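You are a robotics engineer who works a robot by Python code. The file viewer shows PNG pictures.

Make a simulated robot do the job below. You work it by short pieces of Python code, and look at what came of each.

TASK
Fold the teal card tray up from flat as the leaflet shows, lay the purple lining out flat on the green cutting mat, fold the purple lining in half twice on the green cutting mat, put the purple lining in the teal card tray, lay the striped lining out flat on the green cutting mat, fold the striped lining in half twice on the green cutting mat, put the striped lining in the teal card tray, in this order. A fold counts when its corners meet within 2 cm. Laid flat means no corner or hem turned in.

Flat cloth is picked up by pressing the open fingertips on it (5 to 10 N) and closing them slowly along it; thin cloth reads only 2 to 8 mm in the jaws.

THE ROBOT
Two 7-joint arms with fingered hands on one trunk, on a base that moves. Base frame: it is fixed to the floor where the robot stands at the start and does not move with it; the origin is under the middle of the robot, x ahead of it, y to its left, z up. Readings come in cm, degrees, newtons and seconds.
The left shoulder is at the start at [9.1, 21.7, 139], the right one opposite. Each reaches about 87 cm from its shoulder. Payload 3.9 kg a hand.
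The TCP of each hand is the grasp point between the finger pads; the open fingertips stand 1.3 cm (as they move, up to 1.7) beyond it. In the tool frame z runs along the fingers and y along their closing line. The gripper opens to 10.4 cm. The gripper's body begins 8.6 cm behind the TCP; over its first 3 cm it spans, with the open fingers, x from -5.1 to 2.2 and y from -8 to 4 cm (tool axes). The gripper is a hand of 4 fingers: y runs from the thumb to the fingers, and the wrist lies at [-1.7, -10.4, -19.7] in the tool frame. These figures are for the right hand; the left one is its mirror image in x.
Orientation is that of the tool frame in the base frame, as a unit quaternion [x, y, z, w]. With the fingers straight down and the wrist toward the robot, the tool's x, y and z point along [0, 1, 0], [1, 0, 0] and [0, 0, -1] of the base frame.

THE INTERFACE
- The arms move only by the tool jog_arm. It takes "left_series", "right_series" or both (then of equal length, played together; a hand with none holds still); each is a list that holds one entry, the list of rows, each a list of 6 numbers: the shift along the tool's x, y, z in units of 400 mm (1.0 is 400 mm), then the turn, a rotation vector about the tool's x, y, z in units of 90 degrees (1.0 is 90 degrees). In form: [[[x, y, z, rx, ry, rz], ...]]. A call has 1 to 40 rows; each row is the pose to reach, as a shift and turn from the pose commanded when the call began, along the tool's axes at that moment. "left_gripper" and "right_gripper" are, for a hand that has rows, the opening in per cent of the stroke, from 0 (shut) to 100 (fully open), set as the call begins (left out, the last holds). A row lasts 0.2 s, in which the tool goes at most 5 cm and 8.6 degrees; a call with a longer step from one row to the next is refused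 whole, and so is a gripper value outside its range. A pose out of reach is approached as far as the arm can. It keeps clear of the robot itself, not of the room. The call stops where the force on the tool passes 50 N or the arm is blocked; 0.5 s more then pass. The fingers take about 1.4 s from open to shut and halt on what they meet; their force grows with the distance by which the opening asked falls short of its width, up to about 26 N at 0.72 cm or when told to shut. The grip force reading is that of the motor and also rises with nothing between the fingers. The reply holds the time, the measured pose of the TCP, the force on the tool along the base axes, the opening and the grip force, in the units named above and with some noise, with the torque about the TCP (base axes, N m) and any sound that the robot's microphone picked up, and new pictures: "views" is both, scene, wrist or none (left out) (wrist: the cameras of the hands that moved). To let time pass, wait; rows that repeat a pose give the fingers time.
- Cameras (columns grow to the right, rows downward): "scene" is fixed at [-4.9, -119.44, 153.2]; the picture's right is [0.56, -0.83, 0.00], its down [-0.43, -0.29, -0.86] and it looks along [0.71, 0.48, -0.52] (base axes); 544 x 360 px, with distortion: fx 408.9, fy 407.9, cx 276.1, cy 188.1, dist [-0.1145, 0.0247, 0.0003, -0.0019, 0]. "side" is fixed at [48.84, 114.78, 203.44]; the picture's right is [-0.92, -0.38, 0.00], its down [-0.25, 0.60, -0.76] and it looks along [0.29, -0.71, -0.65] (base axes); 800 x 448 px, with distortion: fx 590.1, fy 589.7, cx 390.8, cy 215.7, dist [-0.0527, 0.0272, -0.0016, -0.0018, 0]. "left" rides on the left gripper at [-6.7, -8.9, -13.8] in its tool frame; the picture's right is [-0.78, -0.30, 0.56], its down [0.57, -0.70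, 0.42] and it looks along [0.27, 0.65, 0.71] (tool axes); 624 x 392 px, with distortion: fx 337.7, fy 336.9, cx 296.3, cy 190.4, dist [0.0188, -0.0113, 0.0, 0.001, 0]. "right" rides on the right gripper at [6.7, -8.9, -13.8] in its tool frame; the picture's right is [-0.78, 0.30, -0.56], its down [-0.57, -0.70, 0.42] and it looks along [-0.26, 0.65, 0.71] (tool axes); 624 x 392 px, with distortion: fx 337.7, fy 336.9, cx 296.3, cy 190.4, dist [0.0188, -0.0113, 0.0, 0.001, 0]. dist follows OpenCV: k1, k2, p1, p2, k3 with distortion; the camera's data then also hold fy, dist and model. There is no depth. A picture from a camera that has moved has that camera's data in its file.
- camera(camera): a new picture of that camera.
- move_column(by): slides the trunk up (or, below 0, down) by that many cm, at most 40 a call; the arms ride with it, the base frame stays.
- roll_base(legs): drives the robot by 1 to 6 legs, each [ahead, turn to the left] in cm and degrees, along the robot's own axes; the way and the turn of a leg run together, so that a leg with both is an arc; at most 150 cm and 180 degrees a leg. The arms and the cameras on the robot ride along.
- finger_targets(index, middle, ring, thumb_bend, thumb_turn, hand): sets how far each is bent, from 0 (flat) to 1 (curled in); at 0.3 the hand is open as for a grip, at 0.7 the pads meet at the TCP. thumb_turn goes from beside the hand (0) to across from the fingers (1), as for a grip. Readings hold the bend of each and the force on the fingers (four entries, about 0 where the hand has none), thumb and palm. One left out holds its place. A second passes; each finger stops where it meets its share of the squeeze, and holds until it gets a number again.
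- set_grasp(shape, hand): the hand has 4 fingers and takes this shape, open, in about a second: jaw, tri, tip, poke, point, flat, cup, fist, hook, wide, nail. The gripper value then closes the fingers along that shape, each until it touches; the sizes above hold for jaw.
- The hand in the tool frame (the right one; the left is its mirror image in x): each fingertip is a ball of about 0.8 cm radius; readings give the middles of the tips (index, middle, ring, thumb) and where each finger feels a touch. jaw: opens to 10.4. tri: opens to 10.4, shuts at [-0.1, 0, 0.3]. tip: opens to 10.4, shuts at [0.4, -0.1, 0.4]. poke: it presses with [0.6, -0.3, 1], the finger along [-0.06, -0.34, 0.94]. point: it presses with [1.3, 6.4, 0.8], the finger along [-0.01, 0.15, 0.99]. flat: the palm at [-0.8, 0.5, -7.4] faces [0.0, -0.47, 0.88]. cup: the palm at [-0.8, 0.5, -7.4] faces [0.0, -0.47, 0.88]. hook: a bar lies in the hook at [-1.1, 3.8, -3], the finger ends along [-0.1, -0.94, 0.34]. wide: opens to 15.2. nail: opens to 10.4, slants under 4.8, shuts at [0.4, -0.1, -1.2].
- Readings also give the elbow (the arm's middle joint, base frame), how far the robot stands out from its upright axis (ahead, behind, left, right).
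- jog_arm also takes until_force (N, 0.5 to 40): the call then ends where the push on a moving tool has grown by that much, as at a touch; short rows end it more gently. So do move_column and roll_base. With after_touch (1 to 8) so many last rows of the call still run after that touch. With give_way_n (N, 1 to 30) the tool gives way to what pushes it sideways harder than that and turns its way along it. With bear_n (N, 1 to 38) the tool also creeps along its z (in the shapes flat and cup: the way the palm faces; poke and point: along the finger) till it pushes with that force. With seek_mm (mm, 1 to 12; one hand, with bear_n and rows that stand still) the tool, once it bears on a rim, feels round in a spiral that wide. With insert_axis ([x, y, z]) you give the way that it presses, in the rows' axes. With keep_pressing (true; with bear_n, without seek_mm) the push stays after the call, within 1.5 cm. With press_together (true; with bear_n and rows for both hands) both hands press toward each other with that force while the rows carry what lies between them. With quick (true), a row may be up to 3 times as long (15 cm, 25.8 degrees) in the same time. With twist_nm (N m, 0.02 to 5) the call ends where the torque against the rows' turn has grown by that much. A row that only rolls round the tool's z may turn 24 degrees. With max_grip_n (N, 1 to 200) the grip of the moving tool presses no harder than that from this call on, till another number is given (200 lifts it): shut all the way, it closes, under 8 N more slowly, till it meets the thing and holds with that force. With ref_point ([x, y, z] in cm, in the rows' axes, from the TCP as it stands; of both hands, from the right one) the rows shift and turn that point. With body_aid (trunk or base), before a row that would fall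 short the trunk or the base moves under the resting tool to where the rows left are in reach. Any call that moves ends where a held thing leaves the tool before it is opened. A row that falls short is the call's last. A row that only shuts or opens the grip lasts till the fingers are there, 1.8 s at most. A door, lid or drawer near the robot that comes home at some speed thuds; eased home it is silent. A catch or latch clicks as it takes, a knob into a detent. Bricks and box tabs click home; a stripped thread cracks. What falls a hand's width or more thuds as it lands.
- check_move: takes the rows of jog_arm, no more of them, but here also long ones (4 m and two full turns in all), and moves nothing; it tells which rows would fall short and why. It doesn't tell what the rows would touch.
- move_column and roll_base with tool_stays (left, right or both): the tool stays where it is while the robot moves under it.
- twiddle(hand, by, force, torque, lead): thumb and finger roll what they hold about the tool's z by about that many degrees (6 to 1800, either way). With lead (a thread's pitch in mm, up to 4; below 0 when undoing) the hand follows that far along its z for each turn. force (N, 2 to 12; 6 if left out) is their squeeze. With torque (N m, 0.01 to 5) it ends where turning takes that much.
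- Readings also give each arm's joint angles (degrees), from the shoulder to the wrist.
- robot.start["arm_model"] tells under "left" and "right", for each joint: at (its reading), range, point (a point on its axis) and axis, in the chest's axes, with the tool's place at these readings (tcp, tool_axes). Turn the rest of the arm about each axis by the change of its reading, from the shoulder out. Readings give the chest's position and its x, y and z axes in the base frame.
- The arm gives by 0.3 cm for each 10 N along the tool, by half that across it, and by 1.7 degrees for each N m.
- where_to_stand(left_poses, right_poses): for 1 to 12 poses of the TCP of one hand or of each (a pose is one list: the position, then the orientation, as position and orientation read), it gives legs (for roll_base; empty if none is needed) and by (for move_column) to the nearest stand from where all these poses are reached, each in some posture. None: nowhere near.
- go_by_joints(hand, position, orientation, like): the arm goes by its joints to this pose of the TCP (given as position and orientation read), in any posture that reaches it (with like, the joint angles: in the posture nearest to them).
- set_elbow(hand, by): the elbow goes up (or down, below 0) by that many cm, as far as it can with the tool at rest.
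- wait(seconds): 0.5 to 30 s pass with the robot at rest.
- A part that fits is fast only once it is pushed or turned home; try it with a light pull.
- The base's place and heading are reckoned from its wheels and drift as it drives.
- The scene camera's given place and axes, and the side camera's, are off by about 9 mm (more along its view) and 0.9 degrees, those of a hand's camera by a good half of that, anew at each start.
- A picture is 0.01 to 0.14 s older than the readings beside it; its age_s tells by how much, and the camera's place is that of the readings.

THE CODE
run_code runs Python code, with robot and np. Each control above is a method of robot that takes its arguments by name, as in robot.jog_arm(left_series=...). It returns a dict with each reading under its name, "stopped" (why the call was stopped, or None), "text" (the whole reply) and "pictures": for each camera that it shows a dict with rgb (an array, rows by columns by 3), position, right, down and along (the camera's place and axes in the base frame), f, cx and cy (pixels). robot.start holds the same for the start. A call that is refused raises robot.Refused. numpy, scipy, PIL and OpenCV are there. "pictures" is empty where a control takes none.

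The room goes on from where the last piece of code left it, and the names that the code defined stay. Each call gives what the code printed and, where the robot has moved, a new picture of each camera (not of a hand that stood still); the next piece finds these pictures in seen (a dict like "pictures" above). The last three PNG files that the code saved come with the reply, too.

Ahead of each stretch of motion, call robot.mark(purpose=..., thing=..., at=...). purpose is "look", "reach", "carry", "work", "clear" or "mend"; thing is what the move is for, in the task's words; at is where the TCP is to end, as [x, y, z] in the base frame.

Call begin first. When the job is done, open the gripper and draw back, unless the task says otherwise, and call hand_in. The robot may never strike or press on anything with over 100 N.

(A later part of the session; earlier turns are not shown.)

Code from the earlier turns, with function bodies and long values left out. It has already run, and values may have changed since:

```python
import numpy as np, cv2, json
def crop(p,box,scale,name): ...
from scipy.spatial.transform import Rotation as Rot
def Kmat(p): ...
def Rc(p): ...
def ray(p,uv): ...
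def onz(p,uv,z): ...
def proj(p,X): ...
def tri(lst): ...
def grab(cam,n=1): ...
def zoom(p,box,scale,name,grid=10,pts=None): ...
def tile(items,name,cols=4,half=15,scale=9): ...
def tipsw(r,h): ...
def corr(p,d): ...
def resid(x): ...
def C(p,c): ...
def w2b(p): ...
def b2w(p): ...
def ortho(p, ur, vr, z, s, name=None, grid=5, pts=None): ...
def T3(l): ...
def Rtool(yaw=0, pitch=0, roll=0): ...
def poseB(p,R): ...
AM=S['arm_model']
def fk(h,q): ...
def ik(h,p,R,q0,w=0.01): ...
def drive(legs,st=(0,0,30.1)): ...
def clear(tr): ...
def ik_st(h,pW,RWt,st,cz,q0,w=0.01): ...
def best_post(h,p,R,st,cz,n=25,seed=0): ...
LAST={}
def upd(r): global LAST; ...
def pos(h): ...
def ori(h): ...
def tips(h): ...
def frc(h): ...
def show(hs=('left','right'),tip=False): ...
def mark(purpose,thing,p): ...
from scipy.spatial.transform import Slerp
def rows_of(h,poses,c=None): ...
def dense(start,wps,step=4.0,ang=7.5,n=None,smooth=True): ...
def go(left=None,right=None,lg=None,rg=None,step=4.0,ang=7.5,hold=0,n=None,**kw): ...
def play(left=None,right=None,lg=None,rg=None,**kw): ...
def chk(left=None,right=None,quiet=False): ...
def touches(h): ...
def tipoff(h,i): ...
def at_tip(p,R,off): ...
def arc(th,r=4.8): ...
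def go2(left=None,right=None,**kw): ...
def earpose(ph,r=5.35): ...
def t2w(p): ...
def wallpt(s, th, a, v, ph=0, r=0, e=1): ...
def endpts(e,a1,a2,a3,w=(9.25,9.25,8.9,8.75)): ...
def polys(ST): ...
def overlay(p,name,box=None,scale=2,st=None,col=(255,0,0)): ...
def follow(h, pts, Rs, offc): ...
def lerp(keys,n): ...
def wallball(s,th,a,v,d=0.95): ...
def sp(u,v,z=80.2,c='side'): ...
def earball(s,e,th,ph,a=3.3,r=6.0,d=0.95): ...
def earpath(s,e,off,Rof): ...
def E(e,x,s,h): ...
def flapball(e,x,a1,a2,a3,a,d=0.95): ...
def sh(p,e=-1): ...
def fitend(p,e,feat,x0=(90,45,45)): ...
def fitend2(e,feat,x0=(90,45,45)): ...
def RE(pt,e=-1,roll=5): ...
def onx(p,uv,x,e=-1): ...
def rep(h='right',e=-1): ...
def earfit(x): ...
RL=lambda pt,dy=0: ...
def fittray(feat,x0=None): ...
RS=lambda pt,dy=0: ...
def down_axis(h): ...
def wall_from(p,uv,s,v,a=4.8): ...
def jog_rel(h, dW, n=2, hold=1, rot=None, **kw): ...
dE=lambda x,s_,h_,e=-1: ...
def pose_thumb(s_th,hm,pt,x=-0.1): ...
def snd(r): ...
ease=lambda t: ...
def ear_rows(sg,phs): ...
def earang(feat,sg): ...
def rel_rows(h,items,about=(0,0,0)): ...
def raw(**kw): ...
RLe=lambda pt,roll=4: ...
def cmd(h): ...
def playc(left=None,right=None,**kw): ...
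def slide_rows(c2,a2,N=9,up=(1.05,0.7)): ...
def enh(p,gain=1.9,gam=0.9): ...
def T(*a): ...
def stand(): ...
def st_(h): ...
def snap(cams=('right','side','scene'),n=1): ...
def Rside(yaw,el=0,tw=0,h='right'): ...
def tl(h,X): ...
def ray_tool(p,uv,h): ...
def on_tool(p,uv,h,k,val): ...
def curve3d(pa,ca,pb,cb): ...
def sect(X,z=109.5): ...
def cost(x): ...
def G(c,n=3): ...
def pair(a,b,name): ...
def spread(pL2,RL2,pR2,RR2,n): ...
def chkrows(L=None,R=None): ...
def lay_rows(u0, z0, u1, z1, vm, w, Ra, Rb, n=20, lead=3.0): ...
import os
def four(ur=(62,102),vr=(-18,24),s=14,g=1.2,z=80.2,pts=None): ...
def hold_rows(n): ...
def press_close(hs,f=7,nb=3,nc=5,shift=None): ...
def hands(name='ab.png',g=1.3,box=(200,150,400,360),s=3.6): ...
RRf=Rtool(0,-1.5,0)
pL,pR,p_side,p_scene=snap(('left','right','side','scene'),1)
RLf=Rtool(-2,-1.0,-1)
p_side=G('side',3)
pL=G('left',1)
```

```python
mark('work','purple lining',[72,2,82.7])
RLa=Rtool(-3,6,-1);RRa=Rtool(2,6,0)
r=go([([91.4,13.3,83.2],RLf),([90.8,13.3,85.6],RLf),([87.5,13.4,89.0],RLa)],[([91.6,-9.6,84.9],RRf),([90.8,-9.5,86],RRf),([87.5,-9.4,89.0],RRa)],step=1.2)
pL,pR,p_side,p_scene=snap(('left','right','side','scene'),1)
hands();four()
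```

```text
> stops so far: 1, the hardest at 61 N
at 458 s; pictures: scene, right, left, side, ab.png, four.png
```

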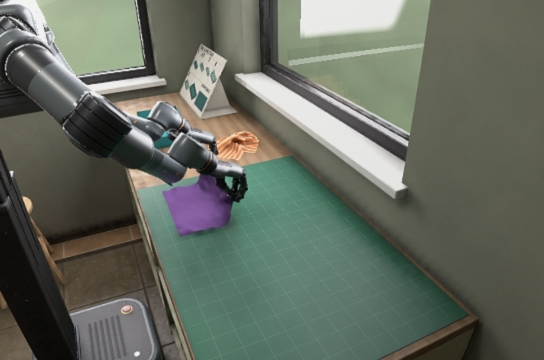

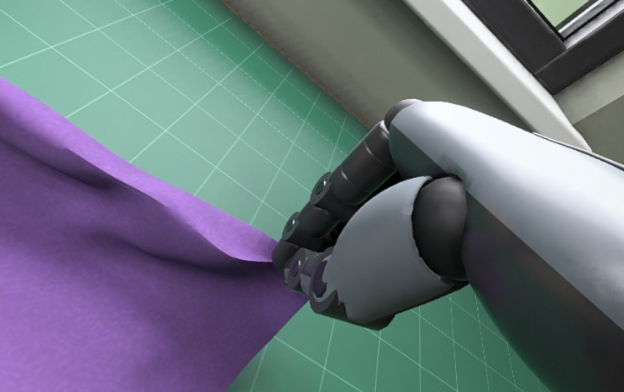

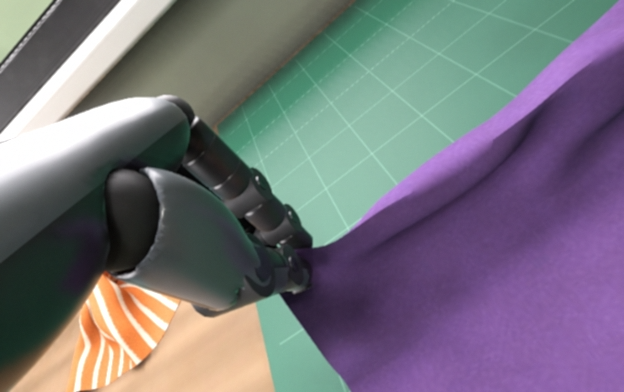

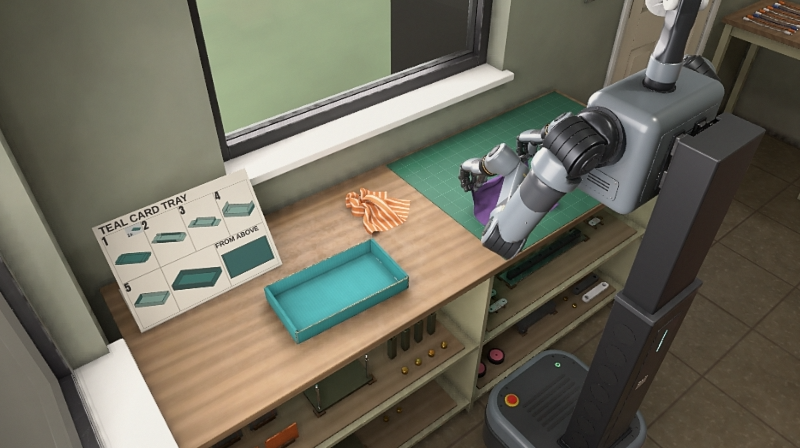

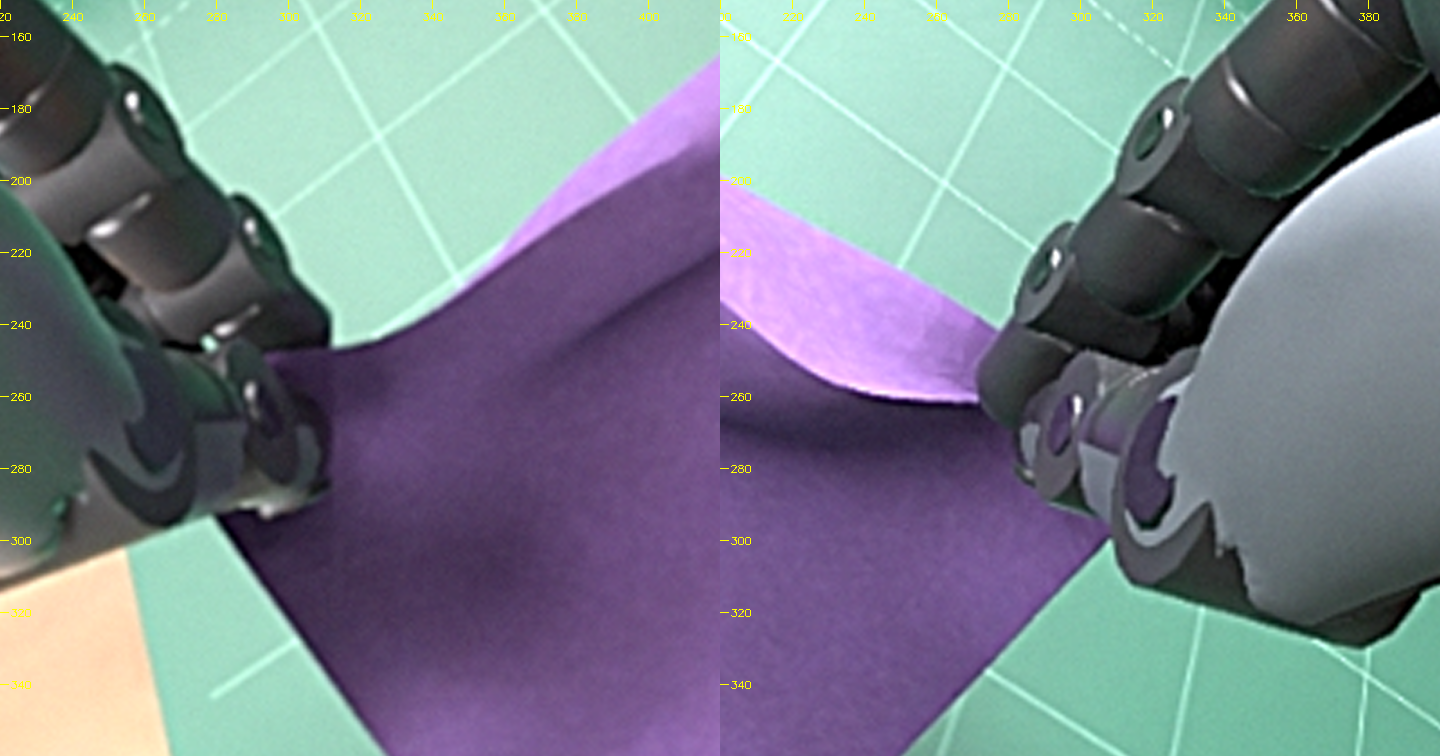

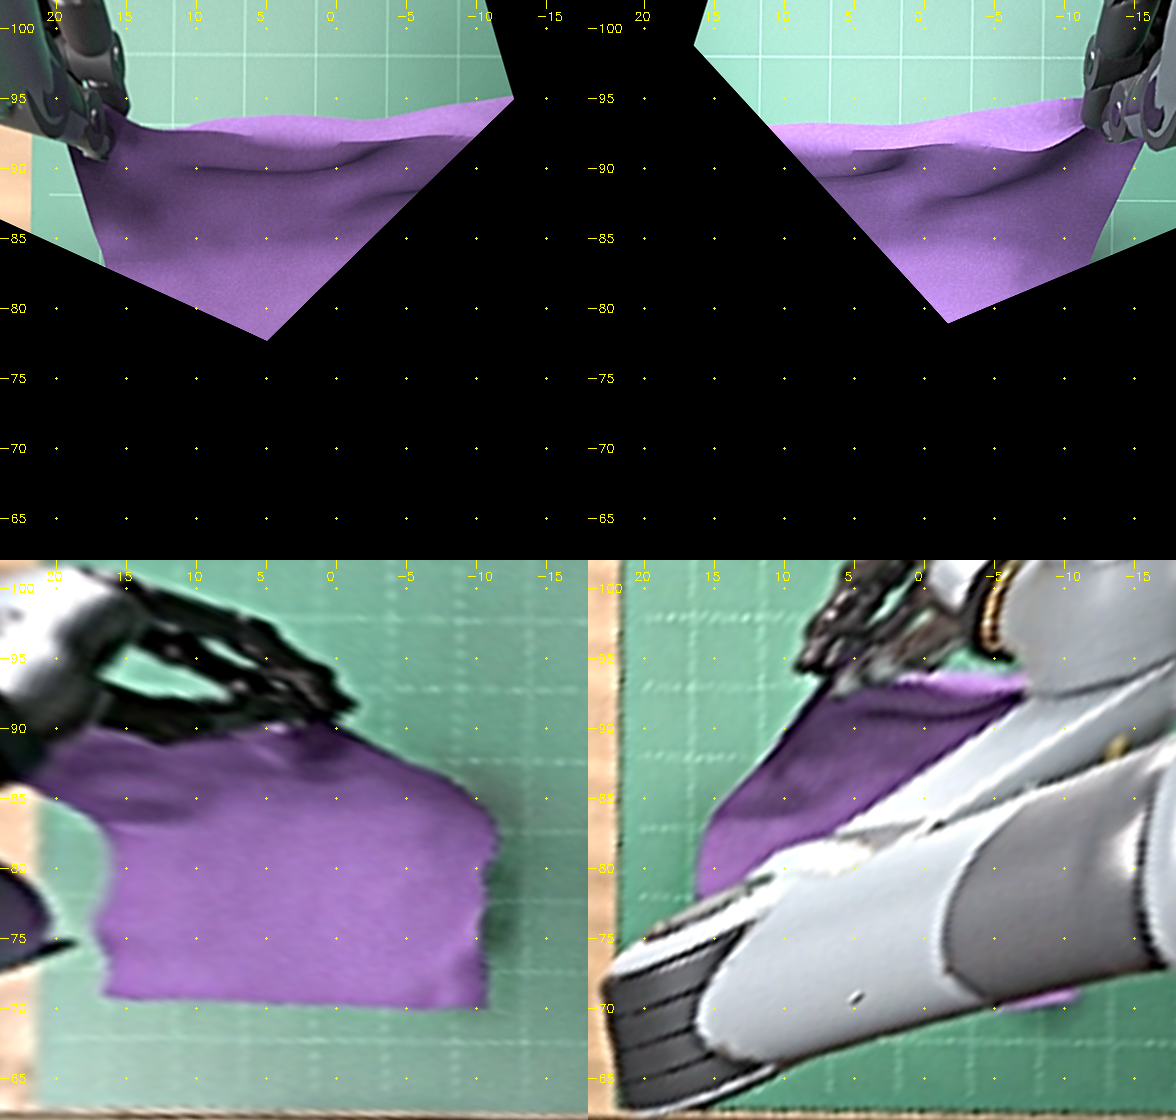

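```python
def arc_rows(h,pend,Rend,n,apex,f0=0):
    p0,R0=cmd(h);sl=Slerp([0,1],Rot.concatenate([R0,Rend]));out=[]
    from scipy.interpolate import CubicSpline
    P=np.array([p0]+[np.array(a,float) for a in apex]+[np.array(pend,float)])
    s=np.r_[0,np.cumsum(np.linalg.norm(np.diff(P,axis=0),axis=1))];cs=CubicSpline(s/s[-1],P,bc_type='natural')
    for k in range(1,n+1):
        f=0.5*np.sin(np.pi/2*k/n)+0.5*k/n;out.append((cs(f),sl(f)))
    return out
RLb=Rtool(-6,28,-2);RRb=Rtool(4,28,2)
L=arc_rows('left',[73.0,14.4,82.9],RLb,14,[[82.5,13.7,90.3],[77.5,14.1,88.3],[74.3,14.3,85.2]])
R=arc_rows('right',[72.6,-8.7,82.9],RRb,14,[[82.3,-9.2,90.3],[77.2,-8.9,88.3],[73.9,-8.7,85.2]])
if chkrows(L,R):
    r=play(L,R)
    pL,pR,p_side,p_scene=snap(('left','right','side','scene'),1)
    hands(box=(150,130,400,392),s=3);four()
```

```text
> stops so far: 2, the hardest at 80 N
  > stopped in row 9 (left hand): the force on the tool passed its limit at 80 N (the readings are from after the stop); the commanded pose is now the measured one
at 461 s; hardest force stop 80 N; pictures: scene, right, left, side, ab.png, four.png
```

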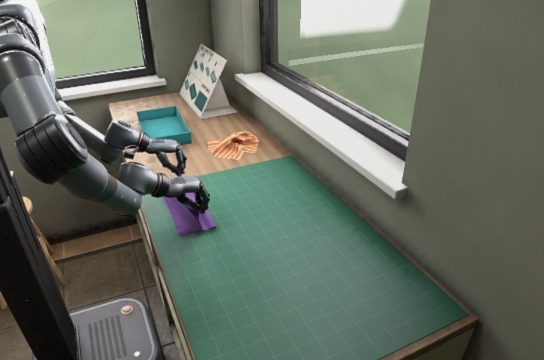

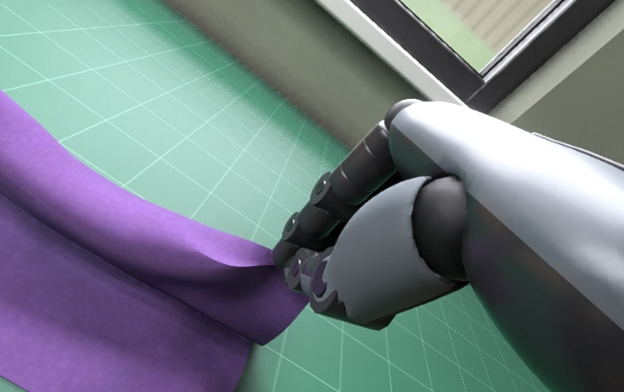

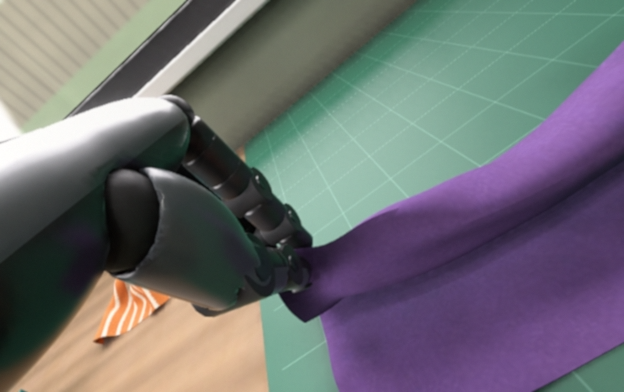

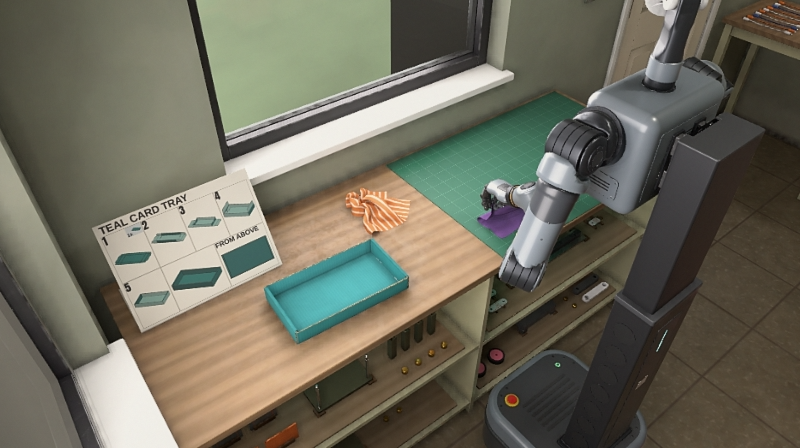

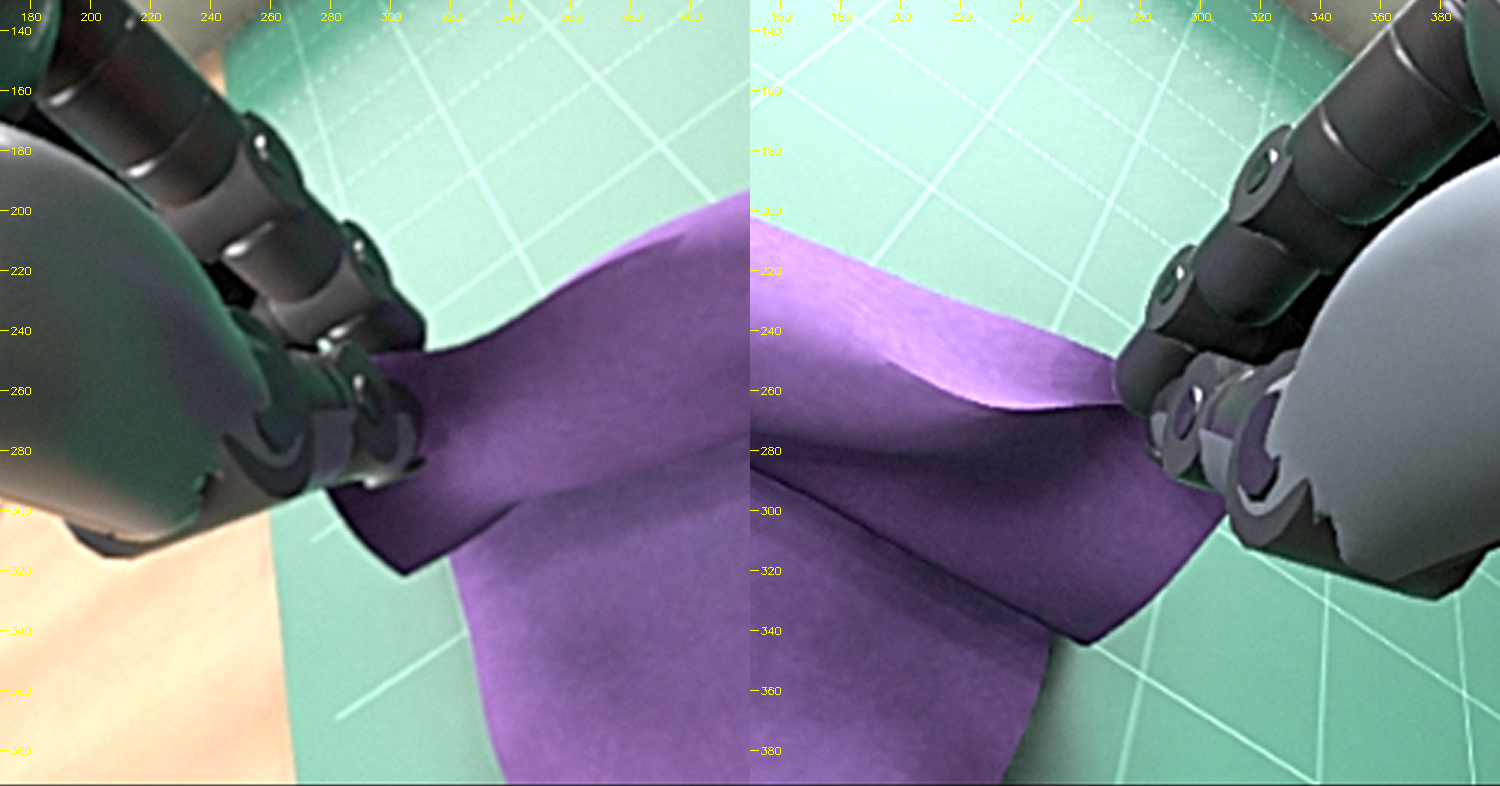

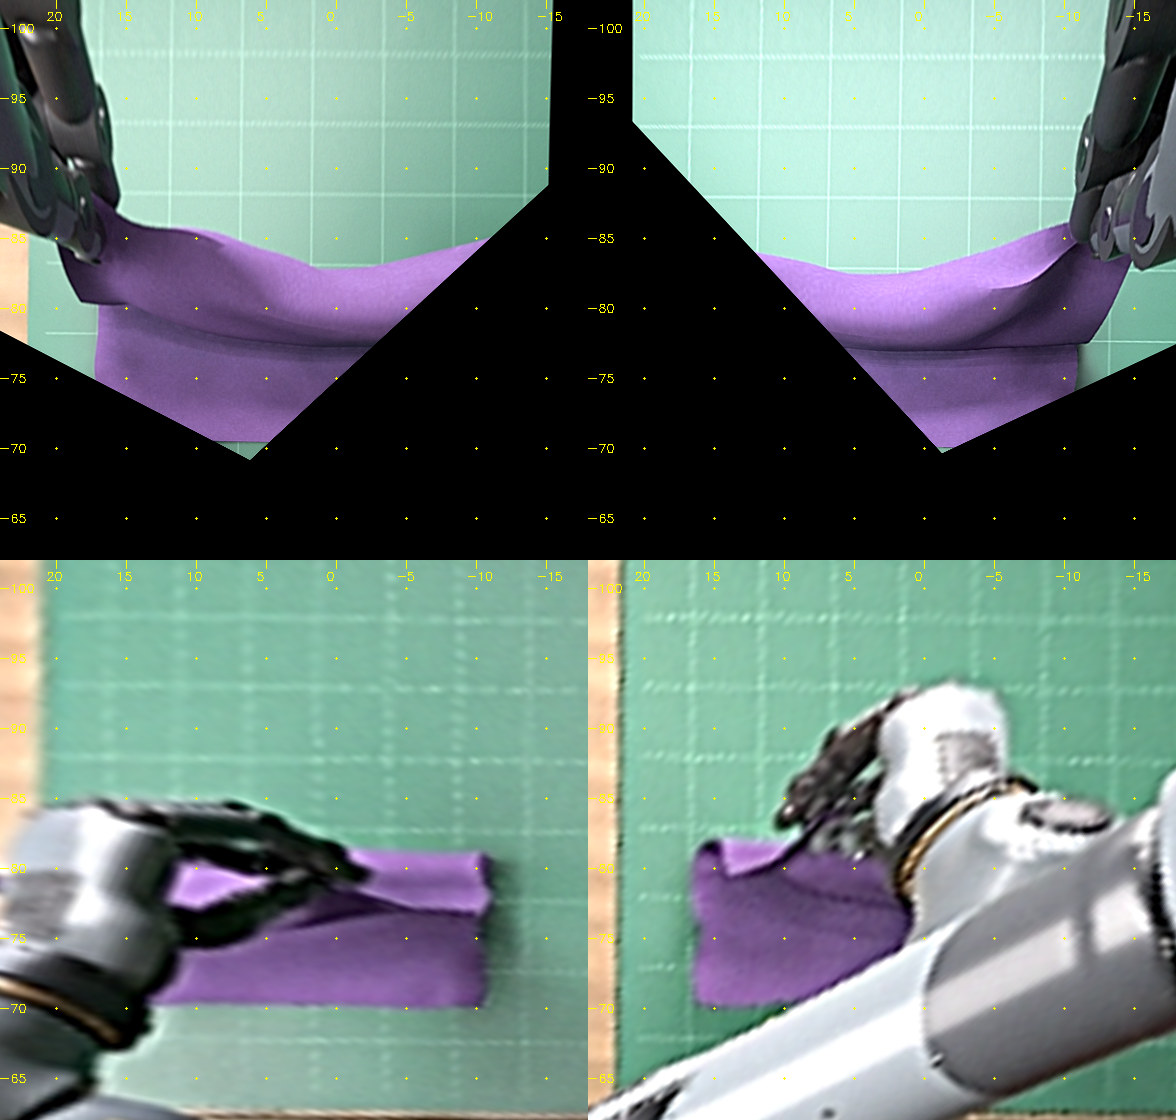

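```python
print(LAST['text'])
for h in('left','right'):
    st,cz=stand();_,_,P=fk(h,LAST[h+'_joint angles'])
    print(h,np.round(Rot.from_euler('z',st[2],degrees=True).apply(P)+[st[0],st[1],cz],1).tolist(),pos(h),b2w(LAST[h+'_elbow']))
p_side,p_scene=snap(('side','scene'),3)
zoom(enh(p_side,1.2),(460,150,620,310),6,'s.png',20)
zoom(enh(p_scene,1.4),(60,100,230,250),6,'c.png',20)
```

```text
time_s: 460.5
left_position: [74.19, -26.77, 88.23]
left_orientation: [0.877, 0.451, 0.062, 0.154]
left_contact_force: [-0.1, 0.3, 0.0]
left_wrist_torque: [0.02, -0.02, 0.02]
left_opening: 0.01
left_grip_force: 25.8
left_shape: jaw
left_bend: [0.67, 0.71, 0.72, 0.7, 1.0]
left_finger forces: [0.1, 0.0, 0.0, 0.0, 0.0, 0.1]
left_fingertips: [[-0.63, 0.63, 0.52], [1.1, 0.27, 0.5], [2.9, 0.02, 0.04], [-0.01, -0.88, 0.33]]
left_joint angles: [-3.8, 25.8, -59.8, 100.3, -47.7, -51.4, 82.6]
left_elbow: [57.94, 18.06, 109.3]
right_position: [62.31, -46.34, 88.12]
right_orientation: [0.839, 0.518, 0.098, 0.136]
right_contact_force: [1.1, -0.3, -0.5]
right_wrist_torque: [-0.01, -0.01, -0.02]
right_opening: 0.02
right_grip_force: 25.9
right_shape: jaw
right_bend: [0.71, 0.71, 0.72, 0.7, 1.0]
right_finger forces: [0.1, 0.1, 0.1, 0.0, 0.1, 0.0]
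right_fingertips: [[0.75, 0.11, 0.29], [-1.16, 0.46, 0.47], [-2.9, -0.01, 0.01], [-0.18, -0.23, 0.13]]
right_joint angles: [15.2, 68.8, -80.6, 109.3, -47.0, -48.0, 122.9]
right_elbow: [23.03, -54.45, 124.18]
left joints allow a turn about the tool's z of: [230.0, -60.0]
right joints allow a turn about the tool's z of: [160.0, -40.0]
trunk travel left (down, up): [-81.8, 12.2]
robot x, y, heading: [35.65, -6.58, -30.4]
stands out: [46.5, 24.4, 40.1, 54.7]
chest position: [36.06, -6.65, 136.49]
chest axes: [[0.862, -0.507, -0.0007], [0.507, 0.862, -0.0001], [0.0007, -0.0003, 1.0]]
stops so far: 2, the hardest at 80 N
stopped in row 9 (left hand): the force on the tool passed its limit at 80 N (the readings are from after the stop); the commanded pose is now the measured one
left [[41.6, 27.7, 136.5], [41.5, 34.6, 136.5], [40.9, 38.4, 128.7], [41.1, 44.9, 109.3], [46.6, 36.6, 103.8], [61.5, 17.9, 103.3], [66.0, 17.3, 100.2]] [77.61102633 14.04697806 88.23      ] [ 41.06958939  44.68216677 109.3       ]
right [[41.4, -3.0, 136.5], [41.9, -10.0, 136.6], [43.3, -18.0, 133.6], [47.6, -35.7, 124.2], [51.5, -30.7, 114.8], [60.9, -11.9, 103.1], [65.5, -11.6, 100.1]] [77.14759258 -8.8419828  88.12      ] [ 47.23169685 -35.55770257 124.18      ]
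at 461 s; pictures: s.png, c.png
```

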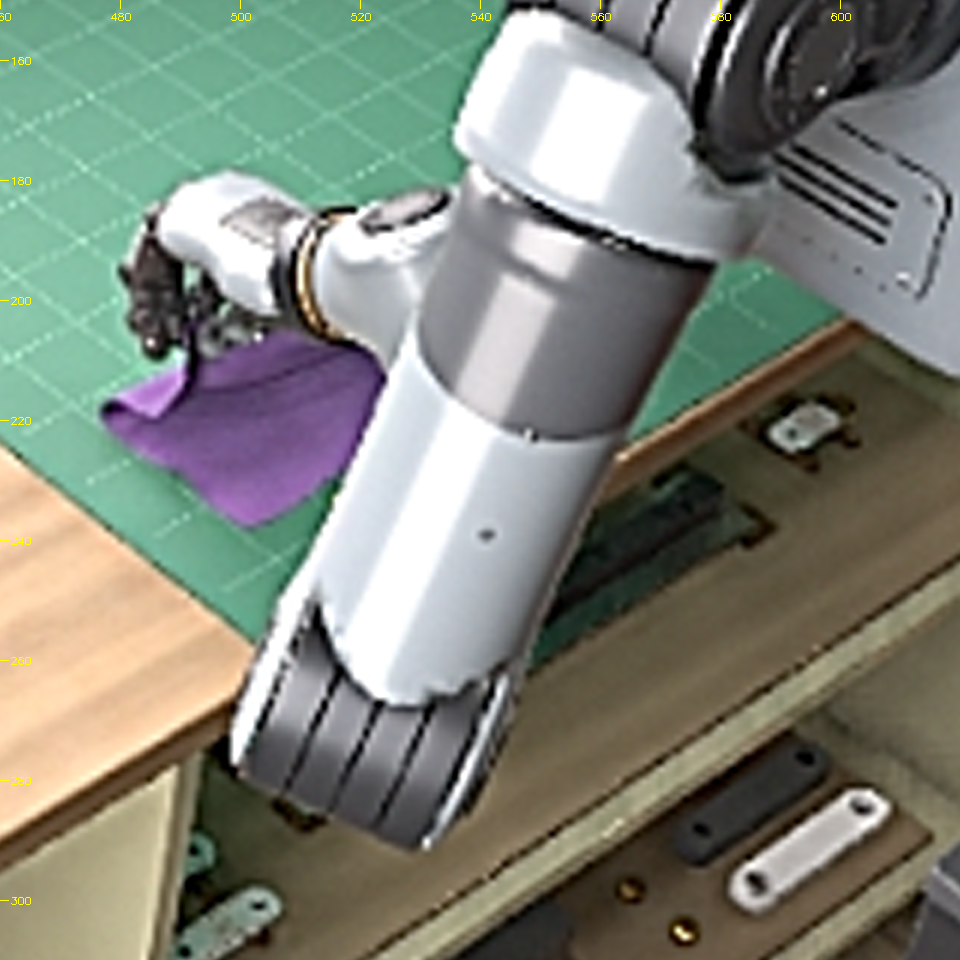

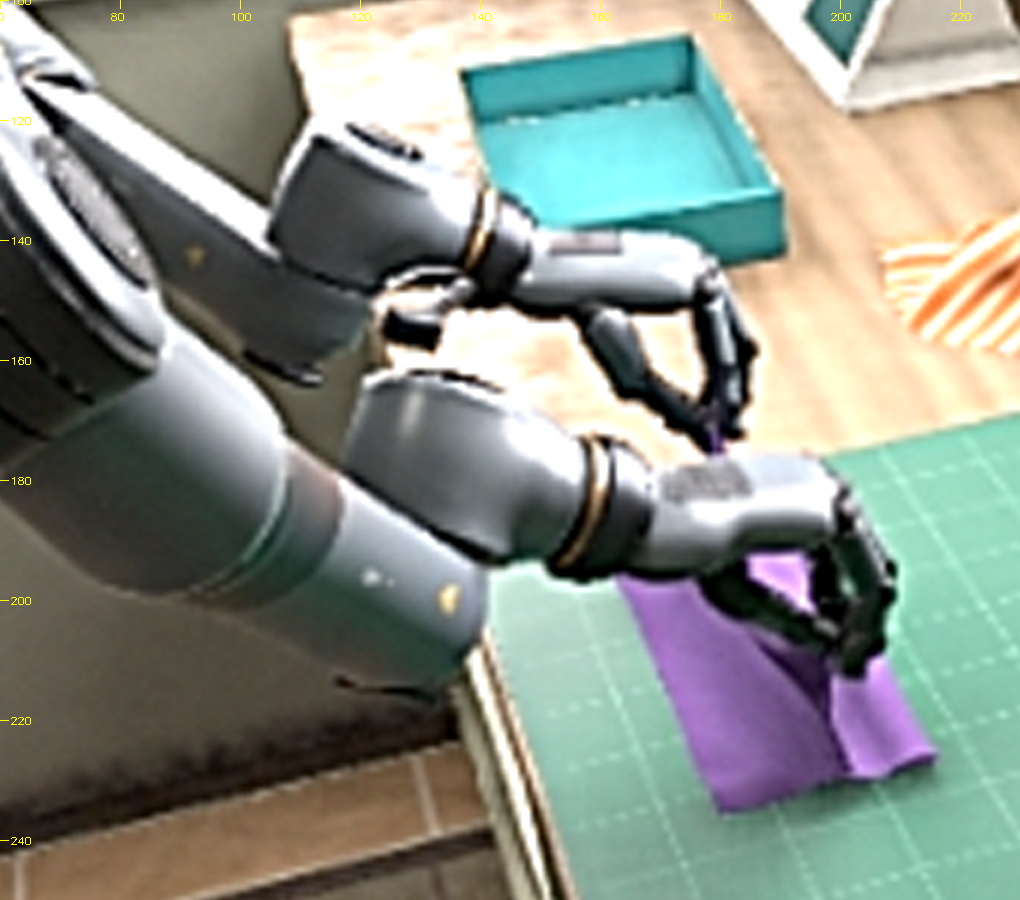

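```python
def fk_full(h,q,st=None,cz=None):
    if st is None: st,cz=stand()
    m=AM[h];R=np.eye(3);t=np.zeros(3);pts=[];axs=[]
    for i in range(7):
        a=np.array(m['axis'][i],float);a=a/np.linalg.norm(a);p=np.array(m['point'][i])
        pts.append(R@p+t);axs.append(R@a)
        Ri=Rot.from_rotvec(a*np.radians(q[i]-m['at'][i])).as_matrix()
        t=R@(p-Ri@p)+t;R=R@Ri
    Rb=Rot.from_euler('z',st[2],degrees=True);o=np.array([st[0],st[1],cz])
    tcp=Rb.apply(R@np.array(m['tcp'])+t)+o;Rt=Rb*Rot.from_matrix(R@np.array(m['tool_axes']).T)
    return Rb.apply(pts)+o,Rb.apply(axs),tcp,Rt
marks=[]
for h in('left','right'):
    P,Ax,tcp,Rt=fk_full(h,LAST[h+'_joint angles'])
    cam=tcp+Rt.apply([-6.7 if h=='left' else 6.7,-8.9,-13.8])
    print(h,'j5',np.round(P[4],1),np.round(Ax[4],2),'j6',np.round(P[5],1),np.round(Ax[5],2),'j7',np.round(P[6],1),np.round(Ax[6],2),'cam',np.round(cam,1))
    d=cam-P[5];print('   cam rel. wrist: along forearm %.1f, along j6 axis %.1f, third %.1f'%(d@Ax[4],d@Ax[5],d@np.cross(Ax[4],Ax[5])), 'wrist off j5 axis',np.linalg.norm(np.cross(P[5]-P[4],Ax[4])).round(2))
    marks+=[P[5],cam]+[P[5]+k*Ax[5] for k in(-10,-5,5,10)]
zoom(enh(p_scene,1.4),(80,105,180,225),9,'c.png',20,pts=proj(p_scene,w2b(np.array(marks))))
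print(np.round(proj(p_scene,w2b(np.array(marks))),0).tolist())
```

```text
left j5 [ 46.6  36.6 103.8] [-0.49  0.84  0.24] j6 [ 61.5  17.9 103.3] [-0.57 -0.1  -0.82] j7 [ 66.   17.3 100.2] [-0.82  0.1   0.56] cam [64.   9.  98.5]
   cam rel. wrist: along forearm -9.8, along j6 axis 3.3, third 0.6 wrist off j5 axis 6.16
right j5 [ 51.5 -30.7 114.8] [ 0.29  0.66 -0.69] j6 [ 60.9 -11.9 103.1] [0.43 0.56 0.71] j7 [ 65.5 -11.6 100.1] [ 0.83  0.07 -0.55] cam [63.7 -3.2 98.3]
   cam rel. wrist: along forearm 9.9, along j6 axis 2.6, third -1.4 wrist off j5 axis 6.16
[[120.0, 133.0], [136.0, 156.0], [134.0, 103.0], [127.0, 118.0], [114.0, 147.0], [107.0, 161.0], [134.0, 176.0], [142.0, 175.0], [125.0, 216.0], [130.0, 196.0], [138.0, 157.0], [142.0, 139.0]]
at 461 s; pictures: c.png
```

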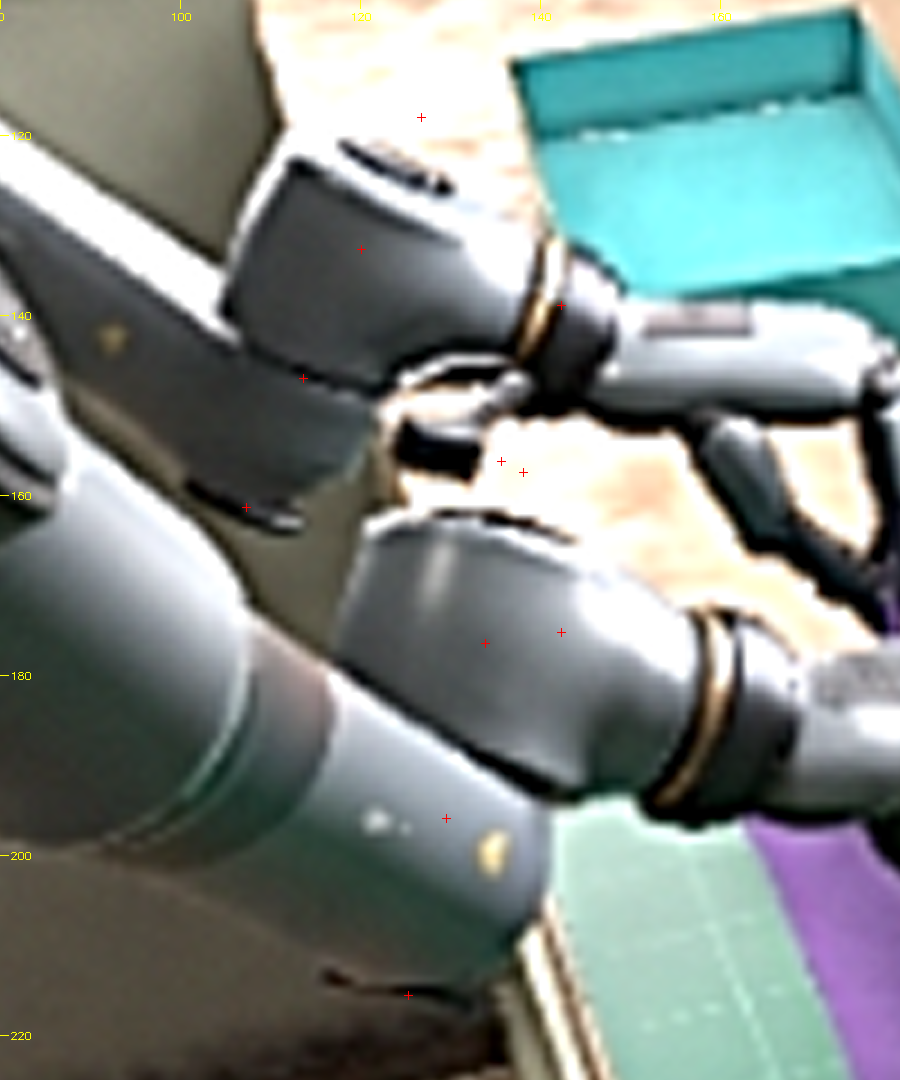

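```python
def segd(p,a,b):
    t=np.clip((p-a)@(b-a)/((b-a)@(b-a)),0,1);return np.linalg.norm(p-a-t*(b-a))
def arm_geo(h,q):
    P,Ax,tcp,Rt=fk_full(h,q);s=-1 if h=='left' else 1
    fe=P[4]+Ax[4]*((P[5]-P[4])@Ax[4])
    lens=tcp+Rt.apply([6.7*s,-8.9,-13.8]);al=Rt.apply([-0.26*s,0.65,0.71])
    return dict(fa=P[4],fe=fe,lens=lens,cam=lens-1.5*al,back=lens-3.5*al,wr=P[5],tcp=tcp,el=P[3])
def camclear(h,q):
    g=arm_geo(h,q);return round(segd(g['cam'],g['fa'],g['fe']),1),round(segd(g['back'],g['fa'],g['fe']),1)
for h,q in [('left',LAST['left_joint angles']),('right',LAST['right_joint angles']),('left',[20.8,11,-50.4,74.2,-10.7,-55.3,60.6]),('left',[18.1,13,-11.6,130.3,56.4,-76.3,55.9]),('left',[-18.6,27.1,-49.4,88.1,-107.1,-27.9,129]),('left',[16.5,21.2,-33,111.4,12.1,-56.3,35.5]),('left',[7.1,50.1,-41.2,112,62.7,-68.6,-52.3]),('left',[27.9,24.6,-34.6,92.7,24,-59.8,19.2]),('right',[33.8,95,-74.9,136,-4.1,-34.9,92.5]),('right',[8.5,60.3,-85.8,93.3,-81.3,-55.8,145.9]),('right',[-4.1,65.2,-38,87.6,0.6,52.5,128.8]),('right',[58.2,79.4,-89.3,116.5,0.8,-30.6,99.6]),('right',[41.9,55,-87.4,88.8,6,-37.3,94.7]),('right',[58.6,59.5,-99,83.8,38.3,48,117.5])]:
    print(h,q[5:],camclear(h,q))
q=list(LAST['left_joint angles'])
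for j6 in(-80,-60,-50,-40,-25,0):
    print(j6,[camclear('left',q[:5]+[j6,j7])[1] for j7 in(0,20,40,60,80,100,120,140,160)])
gl,gr=arm_geo('left',LAST['left_joint angles']),arm_geo('right',LAST['right_joint angles'])
print({k:np.round(v,1).tolist() for k,v in gl.items()});print({k:np.round(v,1).tolist() for k,v in gr.items()})
pL=G('left',1);pR=G('right',1)
```

```text
left [-51.4, 82.6] (np.float64(9.7), np.float64(9.5))
right [-48.0, 122.9] (np.float64(13.1), np.float64(13.1))
left [-55.3, 60.6] (np.float64(7.7), np.float64(7.2))
left [-76.3, 55.9] (np.float64(7.3), np.float64(6.7))
left [-27.9, 129] (np.float64(13.5), np.float64(13.5))
left [-56.3, 35.5] (np.float64(5.7), np.float64(4.9))
left [-68.6, -52.3] (np.float64(7.5), np.float64(5.9))
left [-59.8, 19.2] (np.float64(5.1), np.float64(4.2))
right [-34.9, 92.5] (np.float64(10.6), np.float64(10.4))
right [-55.8, 145.9] (np.float64(14.5), np.float64(14.6))
right [52.5, 128.8] (np.float64(12.9), np.float64(12.3))
right [-30.6, 99.6] (np.float64(11.3), np.float64(11.1))
right [-37.3, 94.7] (np.float64(10.8), np.float64(10.6))
right [48, 117.5] (np.float64(12.1), np.float64(11.4))
-80 [np.float64(4.1), np.float64(4.2), np.float64(5.3), np.float64(7.1), np.float64(9.2), np.float64(11.1), np.float64(12.9), np.float64(14.2), np.float64(15.2)]
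-60 [np.float64(4.5), np.float64(4.2), np.float64(5.3), np.float64(7.1), np.float64(9.2), np.float64(11.1), np.float64(12.9), np.float64(14.2), np.float64(15.2)]
-50 [np.float64(4.6), np.float64(4.2), np.float64(5.3), np.float64(7.1), np.float64(9.2), np.float64(11.1), np.float64(12.9), np.float64(14.2), np.float64(15.2)]
-40 [np.float64(4.7), np.float64(4.2), np.float64(5.3), np.float64(7.1), np.float64(9.2), np.float64(11.1), np.float64(12.9), np.float64(14.2), np.float64(15.2)]
-25 [np.float64(4.7), np.float64(4.2), np.float64(5.3), np.float64(7.1), np.float64(9.2), np.float64(11.1), np.float64(12.9), np.float64(14.2), np.float64(15.2)]
0 [np.float64(4.7), np.float64(4.2), np.float64(5.3), np.float64(7.1), np.float64(9.2), np.float64(11.1), np.float64(12.9), np.float64(14.2), np.float64(15.2)]
{'fa': [46.6, 36.6, 103.8], 'fe': [58.0, 17.3, 98.3], 'lens': [64.0, 9.0, 98.5], 'cam': [62.7, 8.8, 99.2], 'back': [60.9, 8.5, 100.2], 'wr': [61.5, 17.9, 103.3], 'tcp': [77.5, 14.1, 88.2], 'el': [41.1, 44.9, 109.3]}
{'fa': [51.5, -30.7, 114.8], 'fe': [58.3, -15.4, 98.8], 'lens': [63.7, -3.2, 98.3], 'cam': [62.4, -3.0, 99.0], 'back': [60.7, -2.6, 99.9], 'wr': [60.9, -11.9, 103.1], 'tcp': [77.1, -8.8, 88.1], 'el': [47.6, -35.7, 124.2]}
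at 461 s; pictures: none, as the robot has not moved
```

```python
mark('work','purple lining',[72.8,2.8,82.9])
RLb=Rtool(-6,26,-2);RRb=Rtool(4,26,2)
L=arc_rows('left',[73.0,14.2,82.9],RLb,8,[[74.6,14.1,85.6]])
R=arc_rows('right',[72.6,-8.5,82.9],RRb,8,[[74.2,-8.6,85.6]])
r=play(L,R,until_force=12)
st_('left');st_('right');print(LAST['left_joint angles'],LAST['right_joint angles'])
pL,pR,p_side,p_scene=snap(('left','right','side','scene'),1)
hands(box=(150,130,400,392),s=3);four(ur=(62,92),s=14)
```

```text
> stops so far: 2, the hardest at 80 N
left 463.9 None p [72.86 14.47 82.85] F [ 0.8 -0.2 -0.3] open 0.01 grip 26.2 ff [0.1, 0.0, 0.1, 0.1, 0.0, 0.0] bend [0.67, 0.71, 0.72, 0.7, 1.0]
right 463.9 None p [72.59 -8.49 82.79] F [0.  0.4 0.1] open 0.02 grip 25.9 ff [0.1, 0.0, 0.1, 0.1, 0.0, 0.0] bend [0.71, 0.71, 0.72, 0.71, 1.0]
[-7.6, 27.0, -63.2, 88.3, -73.0, -47.2, 108.1] [9.6, 61.5, -83.6, 96.7, -67.4, -53.3, 138.1]
at 464 s; pictures: scene, right, left, side, ab.png, four.png
```

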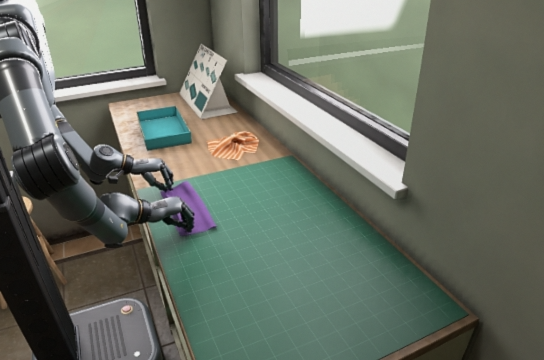

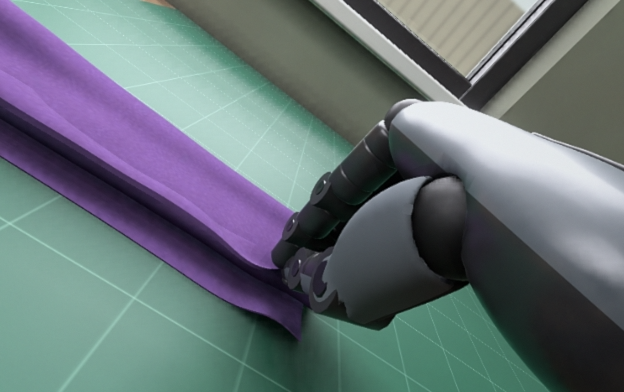

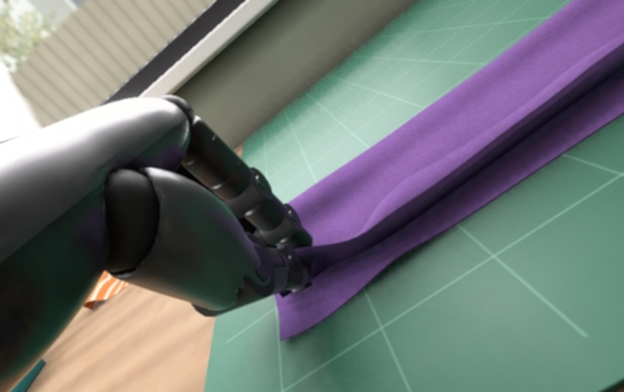

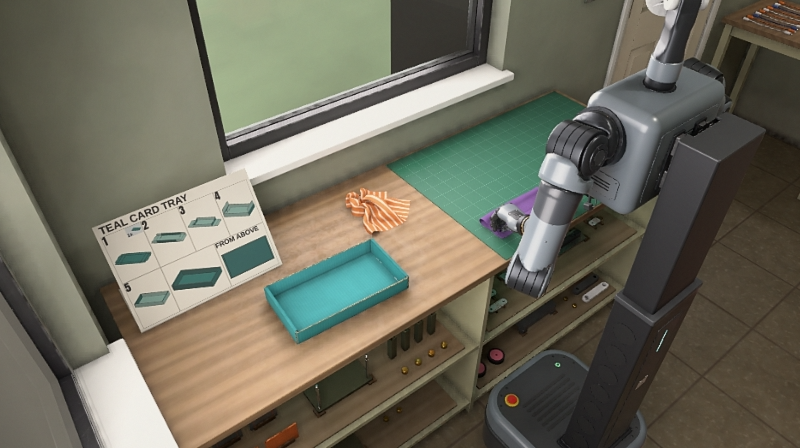

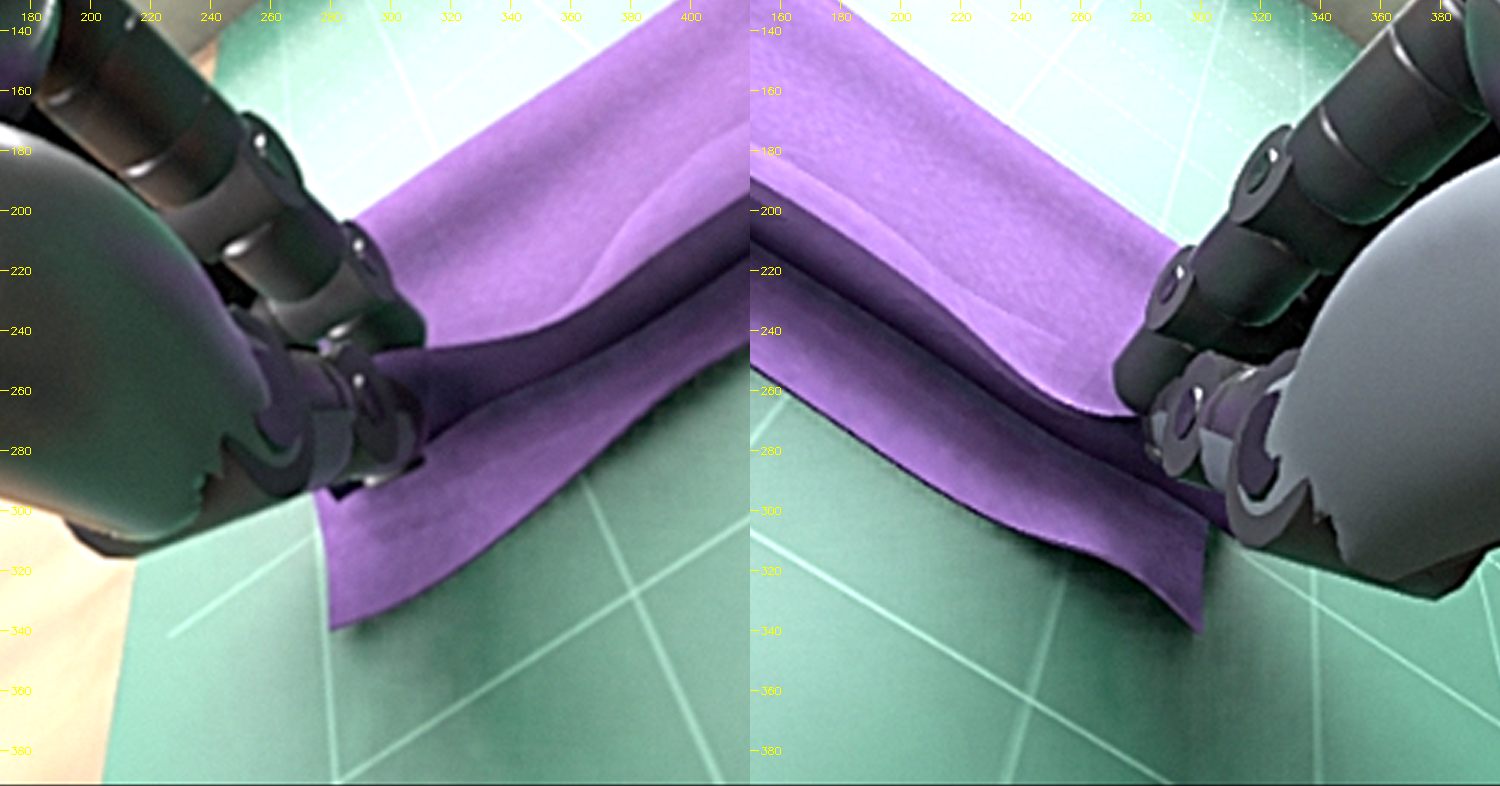

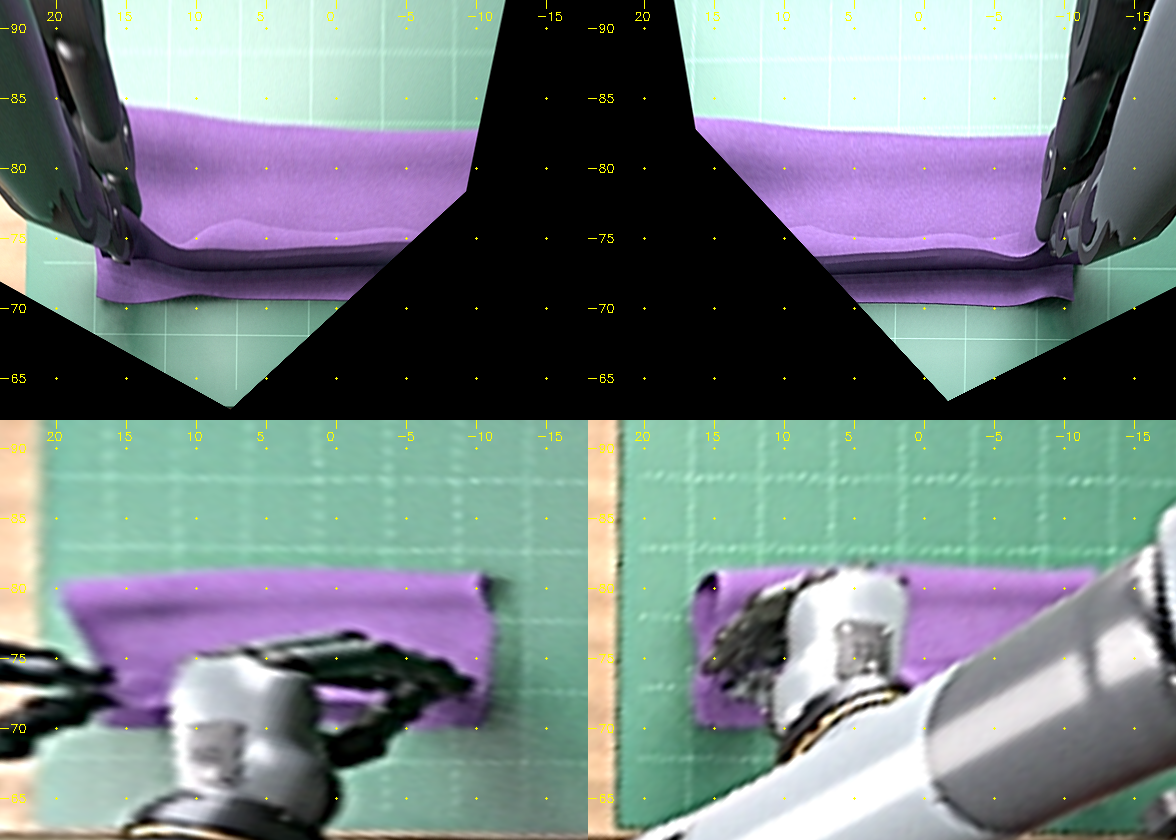

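```python
p_side,p_scene,pL,pR=snap(('side','scene','left','right'),5)
zoom(enh(p_scene,1.7),(165,195,230,245),14,'c.png',10)
zoom(enh(p_side,1.5),(470,200,525,245),14,'s.png',10)
pair('c.png','s.png','sc.png');os.remove('c.png');os.remove('s.png')
ortho(enh(pL,1.3),(66,88),(-10,20),80.6,26,'a.png',2);ortho(enh(pR,1.3),(66,88),(-14,16),80.6,26,'b.png',2);pair('a.png','b.png','ab.png');os.remove('a.png');os.remove('b.png')
print(b2w(pL['position']),b2w(pR['position']))
```

```text
[58.11477358  9.65274307 91.11979314] [58.17710304 -3.18367369 91.57715317]
at 464 s; pictures: sc.png, ab.png
```

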